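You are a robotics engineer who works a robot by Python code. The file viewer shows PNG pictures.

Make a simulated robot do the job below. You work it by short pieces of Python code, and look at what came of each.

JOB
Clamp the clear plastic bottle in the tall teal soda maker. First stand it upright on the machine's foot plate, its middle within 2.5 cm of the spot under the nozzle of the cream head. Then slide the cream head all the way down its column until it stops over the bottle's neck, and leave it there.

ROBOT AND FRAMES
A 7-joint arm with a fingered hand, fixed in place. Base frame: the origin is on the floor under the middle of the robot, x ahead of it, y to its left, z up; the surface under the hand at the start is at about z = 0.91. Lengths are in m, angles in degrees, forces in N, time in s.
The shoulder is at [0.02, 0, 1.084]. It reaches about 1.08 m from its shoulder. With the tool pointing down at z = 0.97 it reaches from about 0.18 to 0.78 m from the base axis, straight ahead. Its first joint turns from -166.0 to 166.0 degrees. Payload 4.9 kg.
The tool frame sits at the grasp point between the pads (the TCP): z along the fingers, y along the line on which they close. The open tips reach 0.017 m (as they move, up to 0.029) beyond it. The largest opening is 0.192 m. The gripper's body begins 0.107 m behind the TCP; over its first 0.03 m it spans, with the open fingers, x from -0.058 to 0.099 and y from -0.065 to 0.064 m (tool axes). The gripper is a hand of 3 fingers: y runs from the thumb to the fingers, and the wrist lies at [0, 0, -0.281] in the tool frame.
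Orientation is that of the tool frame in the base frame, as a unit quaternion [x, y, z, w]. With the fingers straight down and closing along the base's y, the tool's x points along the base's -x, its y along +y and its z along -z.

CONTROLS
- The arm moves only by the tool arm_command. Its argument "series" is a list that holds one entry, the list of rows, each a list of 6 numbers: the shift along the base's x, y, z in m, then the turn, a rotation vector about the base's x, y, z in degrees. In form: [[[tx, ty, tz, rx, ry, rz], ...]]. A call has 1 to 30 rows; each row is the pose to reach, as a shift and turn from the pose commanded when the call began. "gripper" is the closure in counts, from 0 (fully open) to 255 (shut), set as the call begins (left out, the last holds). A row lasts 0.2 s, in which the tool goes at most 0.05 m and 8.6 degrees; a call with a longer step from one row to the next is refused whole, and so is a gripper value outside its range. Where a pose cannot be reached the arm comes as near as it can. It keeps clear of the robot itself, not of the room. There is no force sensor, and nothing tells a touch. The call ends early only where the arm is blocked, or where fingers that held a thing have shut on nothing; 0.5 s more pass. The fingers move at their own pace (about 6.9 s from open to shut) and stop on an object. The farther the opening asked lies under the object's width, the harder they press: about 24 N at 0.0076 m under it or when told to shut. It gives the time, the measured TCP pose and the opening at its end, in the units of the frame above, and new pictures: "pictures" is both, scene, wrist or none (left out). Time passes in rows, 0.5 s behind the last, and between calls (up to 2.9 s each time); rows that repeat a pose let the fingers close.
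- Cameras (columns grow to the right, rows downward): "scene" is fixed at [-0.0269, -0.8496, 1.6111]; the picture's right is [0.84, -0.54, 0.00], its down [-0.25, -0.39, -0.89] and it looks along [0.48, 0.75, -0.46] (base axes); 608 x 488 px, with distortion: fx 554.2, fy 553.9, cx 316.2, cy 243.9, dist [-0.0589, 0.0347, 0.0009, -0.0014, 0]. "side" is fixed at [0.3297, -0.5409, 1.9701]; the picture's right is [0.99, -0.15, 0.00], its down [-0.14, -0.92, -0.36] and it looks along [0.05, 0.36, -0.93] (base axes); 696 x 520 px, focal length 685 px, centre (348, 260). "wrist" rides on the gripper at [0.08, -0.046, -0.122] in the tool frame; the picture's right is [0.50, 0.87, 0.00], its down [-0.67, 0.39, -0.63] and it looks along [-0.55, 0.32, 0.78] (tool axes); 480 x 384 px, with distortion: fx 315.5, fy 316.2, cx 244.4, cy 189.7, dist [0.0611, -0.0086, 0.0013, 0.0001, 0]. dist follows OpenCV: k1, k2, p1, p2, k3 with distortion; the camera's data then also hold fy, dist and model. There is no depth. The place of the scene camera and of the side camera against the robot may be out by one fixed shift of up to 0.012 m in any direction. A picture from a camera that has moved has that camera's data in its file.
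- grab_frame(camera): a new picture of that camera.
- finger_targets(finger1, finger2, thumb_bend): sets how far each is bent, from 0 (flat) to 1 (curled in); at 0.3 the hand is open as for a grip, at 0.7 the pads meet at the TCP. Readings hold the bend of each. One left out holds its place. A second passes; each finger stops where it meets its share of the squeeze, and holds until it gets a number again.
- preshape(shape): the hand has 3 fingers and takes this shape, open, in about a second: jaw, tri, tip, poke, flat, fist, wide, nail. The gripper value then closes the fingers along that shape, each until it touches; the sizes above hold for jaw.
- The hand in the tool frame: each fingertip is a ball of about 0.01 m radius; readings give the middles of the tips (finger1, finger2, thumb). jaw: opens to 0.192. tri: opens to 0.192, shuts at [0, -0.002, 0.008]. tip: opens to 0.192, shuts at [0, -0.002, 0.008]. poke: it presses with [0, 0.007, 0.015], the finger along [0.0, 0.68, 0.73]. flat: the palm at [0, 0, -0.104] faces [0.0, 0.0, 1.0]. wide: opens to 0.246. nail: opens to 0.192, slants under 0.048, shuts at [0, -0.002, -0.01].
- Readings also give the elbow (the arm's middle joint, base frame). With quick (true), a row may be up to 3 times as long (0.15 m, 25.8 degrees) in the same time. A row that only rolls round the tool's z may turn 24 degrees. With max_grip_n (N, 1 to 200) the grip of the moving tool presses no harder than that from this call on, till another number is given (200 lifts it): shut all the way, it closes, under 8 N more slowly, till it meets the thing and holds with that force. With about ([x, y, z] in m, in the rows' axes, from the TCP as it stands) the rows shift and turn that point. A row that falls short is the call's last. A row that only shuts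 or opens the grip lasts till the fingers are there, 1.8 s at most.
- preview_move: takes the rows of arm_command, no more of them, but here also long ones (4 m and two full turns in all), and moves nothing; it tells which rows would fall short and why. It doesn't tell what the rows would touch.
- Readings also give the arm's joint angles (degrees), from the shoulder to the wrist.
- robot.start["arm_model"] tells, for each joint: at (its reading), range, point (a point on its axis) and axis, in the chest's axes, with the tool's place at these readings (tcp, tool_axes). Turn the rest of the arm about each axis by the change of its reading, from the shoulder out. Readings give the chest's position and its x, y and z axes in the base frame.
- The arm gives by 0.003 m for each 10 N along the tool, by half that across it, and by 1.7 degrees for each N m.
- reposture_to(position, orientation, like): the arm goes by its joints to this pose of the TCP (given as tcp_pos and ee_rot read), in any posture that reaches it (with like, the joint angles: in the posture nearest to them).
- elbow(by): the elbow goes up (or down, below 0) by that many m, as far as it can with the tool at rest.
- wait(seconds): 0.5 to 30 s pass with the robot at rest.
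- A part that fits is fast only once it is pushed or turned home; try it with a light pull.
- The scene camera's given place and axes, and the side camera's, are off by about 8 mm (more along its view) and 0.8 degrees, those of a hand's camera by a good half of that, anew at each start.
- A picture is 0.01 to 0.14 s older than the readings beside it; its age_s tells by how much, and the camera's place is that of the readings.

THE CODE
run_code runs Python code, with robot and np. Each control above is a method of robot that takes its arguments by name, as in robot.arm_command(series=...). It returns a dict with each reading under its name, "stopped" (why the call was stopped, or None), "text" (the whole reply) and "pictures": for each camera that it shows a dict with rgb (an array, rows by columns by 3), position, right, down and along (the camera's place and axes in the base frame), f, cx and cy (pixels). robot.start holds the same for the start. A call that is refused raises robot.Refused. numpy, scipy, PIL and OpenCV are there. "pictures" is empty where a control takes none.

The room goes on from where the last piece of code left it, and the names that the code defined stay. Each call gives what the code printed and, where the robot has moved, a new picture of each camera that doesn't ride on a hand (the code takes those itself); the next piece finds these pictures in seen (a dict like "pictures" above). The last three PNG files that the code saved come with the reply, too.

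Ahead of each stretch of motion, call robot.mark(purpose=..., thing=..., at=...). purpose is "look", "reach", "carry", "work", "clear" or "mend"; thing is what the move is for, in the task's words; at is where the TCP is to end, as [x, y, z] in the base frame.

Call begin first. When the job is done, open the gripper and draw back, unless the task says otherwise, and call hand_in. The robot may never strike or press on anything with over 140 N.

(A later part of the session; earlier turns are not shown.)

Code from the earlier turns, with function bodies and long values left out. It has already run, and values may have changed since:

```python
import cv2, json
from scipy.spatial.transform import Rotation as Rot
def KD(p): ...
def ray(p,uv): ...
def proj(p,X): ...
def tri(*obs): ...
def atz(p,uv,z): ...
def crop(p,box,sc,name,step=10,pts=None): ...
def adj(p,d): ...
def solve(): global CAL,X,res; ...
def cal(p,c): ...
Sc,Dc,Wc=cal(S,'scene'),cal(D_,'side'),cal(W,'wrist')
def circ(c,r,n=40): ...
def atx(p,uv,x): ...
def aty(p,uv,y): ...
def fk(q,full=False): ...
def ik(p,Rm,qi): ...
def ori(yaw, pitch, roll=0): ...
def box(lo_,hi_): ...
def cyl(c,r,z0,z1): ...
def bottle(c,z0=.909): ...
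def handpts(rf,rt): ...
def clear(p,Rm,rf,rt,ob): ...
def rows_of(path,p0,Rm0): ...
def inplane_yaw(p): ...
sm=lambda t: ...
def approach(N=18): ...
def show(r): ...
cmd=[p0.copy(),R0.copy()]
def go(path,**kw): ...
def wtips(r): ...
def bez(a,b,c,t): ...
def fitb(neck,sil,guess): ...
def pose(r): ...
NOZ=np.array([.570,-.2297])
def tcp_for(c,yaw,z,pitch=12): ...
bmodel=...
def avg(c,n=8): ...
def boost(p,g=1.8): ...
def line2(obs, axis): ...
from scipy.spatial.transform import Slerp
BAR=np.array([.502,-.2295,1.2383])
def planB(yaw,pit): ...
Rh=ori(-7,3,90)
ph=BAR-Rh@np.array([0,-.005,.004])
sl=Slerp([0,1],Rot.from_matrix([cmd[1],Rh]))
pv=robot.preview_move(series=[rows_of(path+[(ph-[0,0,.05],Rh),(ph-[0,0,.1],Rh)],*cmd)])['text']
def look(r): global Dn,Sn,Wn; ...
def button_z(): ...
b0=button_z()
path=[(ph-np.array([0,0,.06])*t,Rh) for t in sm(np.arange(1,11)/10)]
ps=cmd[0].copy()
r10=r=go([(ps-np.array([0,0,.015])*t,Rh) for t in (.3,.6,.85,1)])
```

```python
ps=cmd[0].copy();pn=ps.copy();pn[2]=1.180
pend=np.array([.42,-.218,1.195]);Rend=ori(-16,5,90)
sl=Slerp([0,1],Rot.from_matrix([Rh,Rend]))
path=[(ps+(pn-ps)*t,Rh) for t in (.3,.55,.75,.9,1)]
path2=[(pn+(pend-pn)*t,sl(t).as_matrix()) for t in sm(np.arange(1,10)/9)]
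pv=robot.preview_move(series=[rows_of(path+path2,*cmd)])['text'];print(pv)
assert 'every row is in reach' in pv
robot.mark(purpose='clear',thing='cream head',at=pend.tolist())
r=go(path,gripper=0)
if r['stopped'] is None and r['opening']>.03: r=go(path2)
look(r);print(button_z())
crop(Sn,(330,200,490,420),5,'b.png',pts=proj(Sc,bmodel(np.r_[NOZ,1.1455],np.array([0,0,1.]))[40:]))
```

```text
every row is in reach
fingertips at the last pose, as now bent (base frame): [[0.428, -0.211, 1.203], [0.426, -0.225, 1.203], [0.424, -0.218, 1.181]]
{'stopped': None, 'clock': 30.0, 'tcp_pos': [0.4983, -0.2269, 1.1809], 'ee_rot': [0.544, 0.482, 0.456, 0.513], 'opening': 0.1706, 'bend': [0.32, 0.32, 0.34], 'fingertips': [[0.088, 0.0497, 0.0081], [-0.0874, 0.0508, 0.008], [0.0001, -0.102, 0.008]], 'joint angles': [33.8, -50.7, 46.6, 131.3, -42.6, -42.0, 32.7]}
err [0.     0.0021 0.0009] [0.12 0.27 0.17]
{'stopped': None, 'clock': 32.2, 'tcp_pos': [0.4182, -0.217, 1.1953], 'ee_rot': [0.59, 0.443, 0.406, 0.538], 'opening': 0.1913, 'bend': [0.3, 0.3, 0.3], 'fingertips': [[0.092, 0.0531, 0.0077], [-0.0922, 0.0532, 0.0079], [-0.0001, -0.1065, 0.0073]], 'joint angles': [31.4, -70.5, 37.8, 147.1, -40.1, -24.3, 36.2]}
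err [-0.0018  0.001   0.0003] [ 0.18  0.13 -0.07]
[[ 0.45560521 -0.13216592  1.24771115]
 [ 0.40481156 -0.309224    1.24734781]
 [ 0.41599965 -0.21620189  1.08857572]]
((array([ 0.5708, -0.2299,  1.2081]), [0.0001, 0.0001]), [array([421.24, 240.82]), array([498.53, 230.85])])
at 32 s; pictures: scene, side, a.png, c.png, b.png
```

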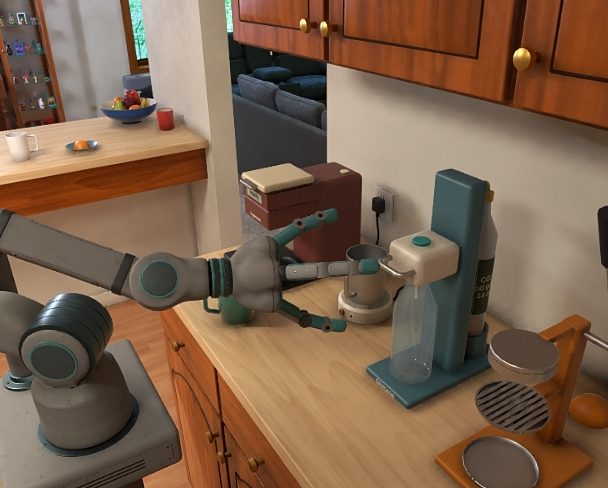

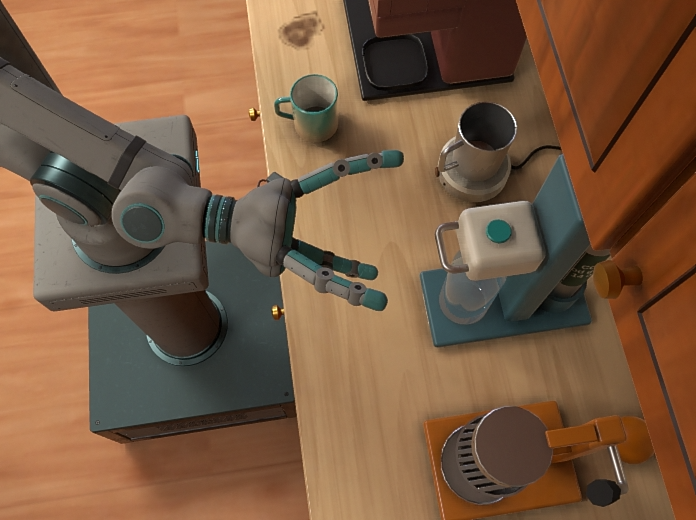

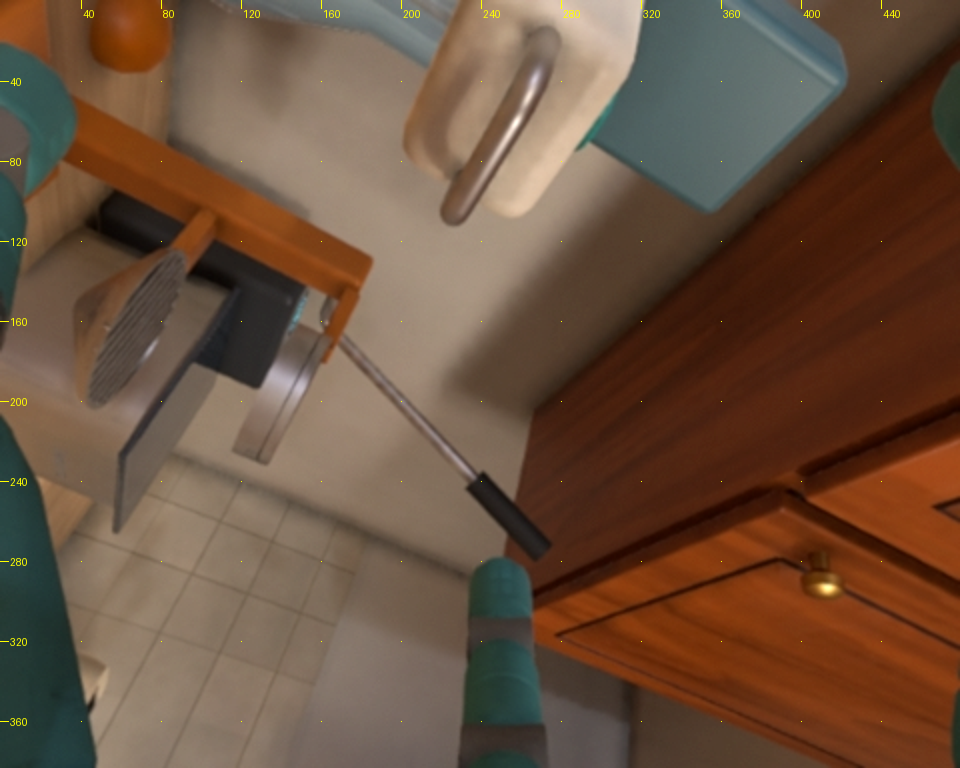

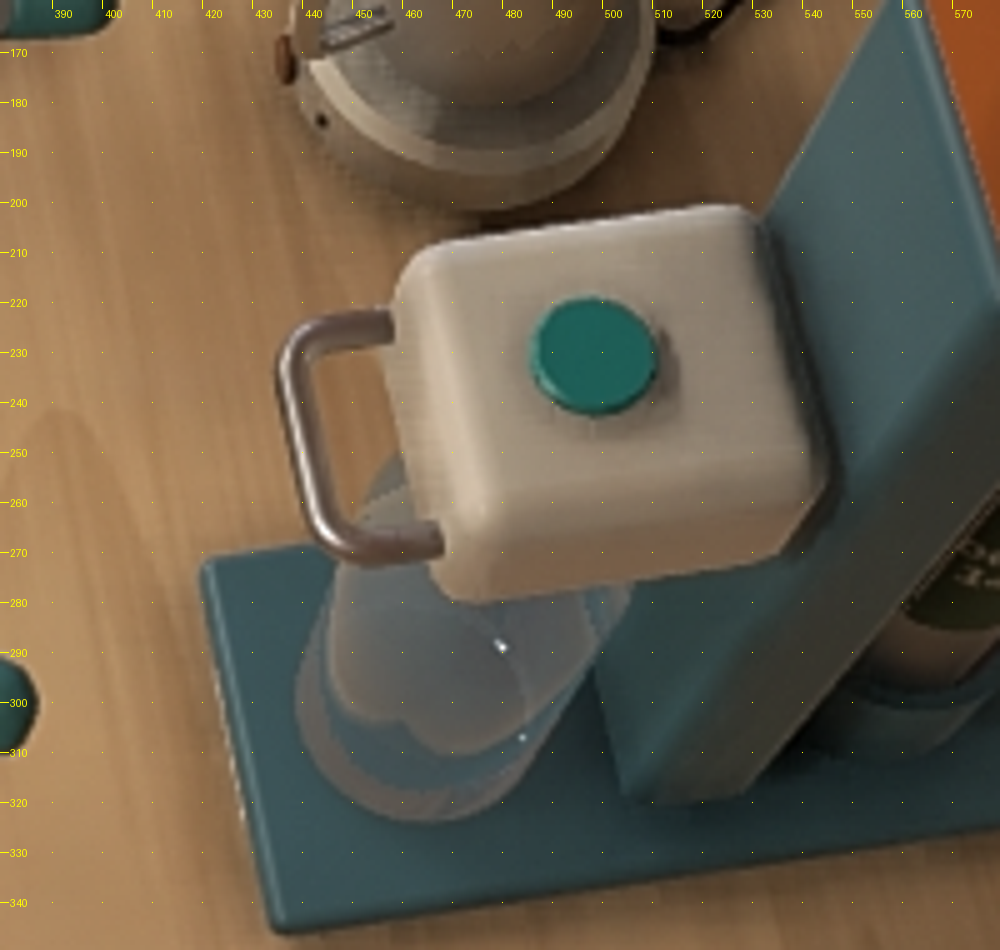

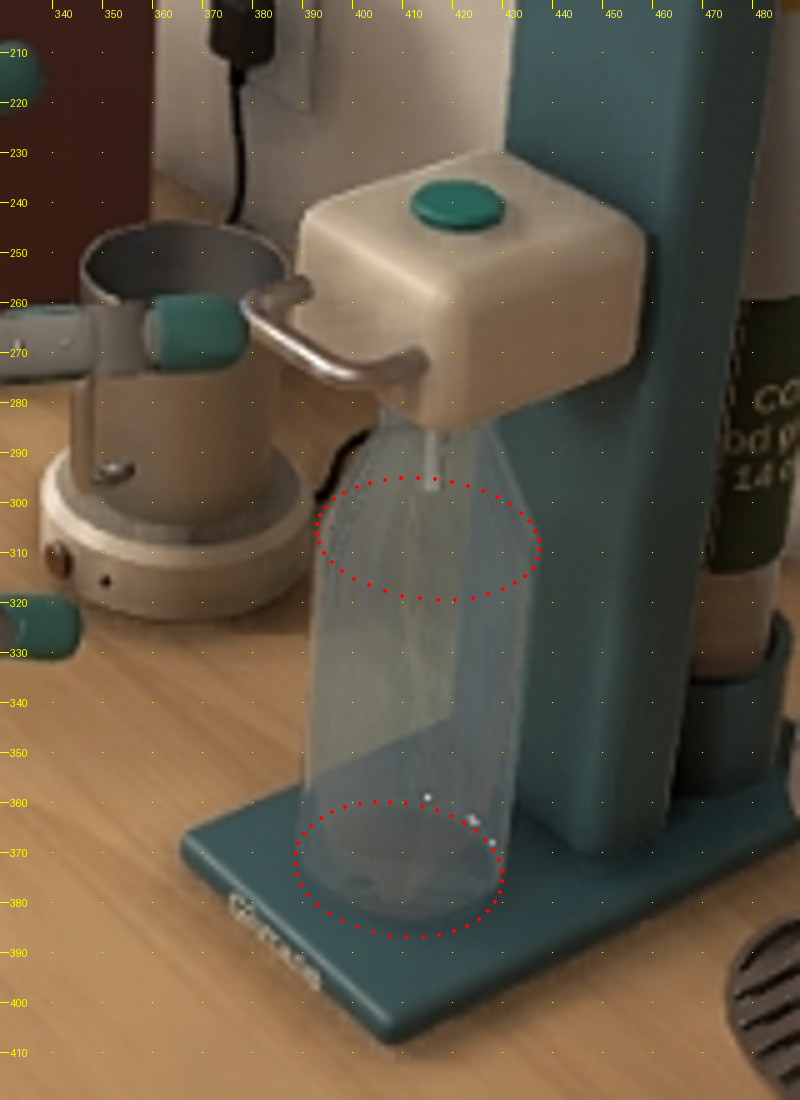

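Request:
hand_in()

```text
Handed in.
```

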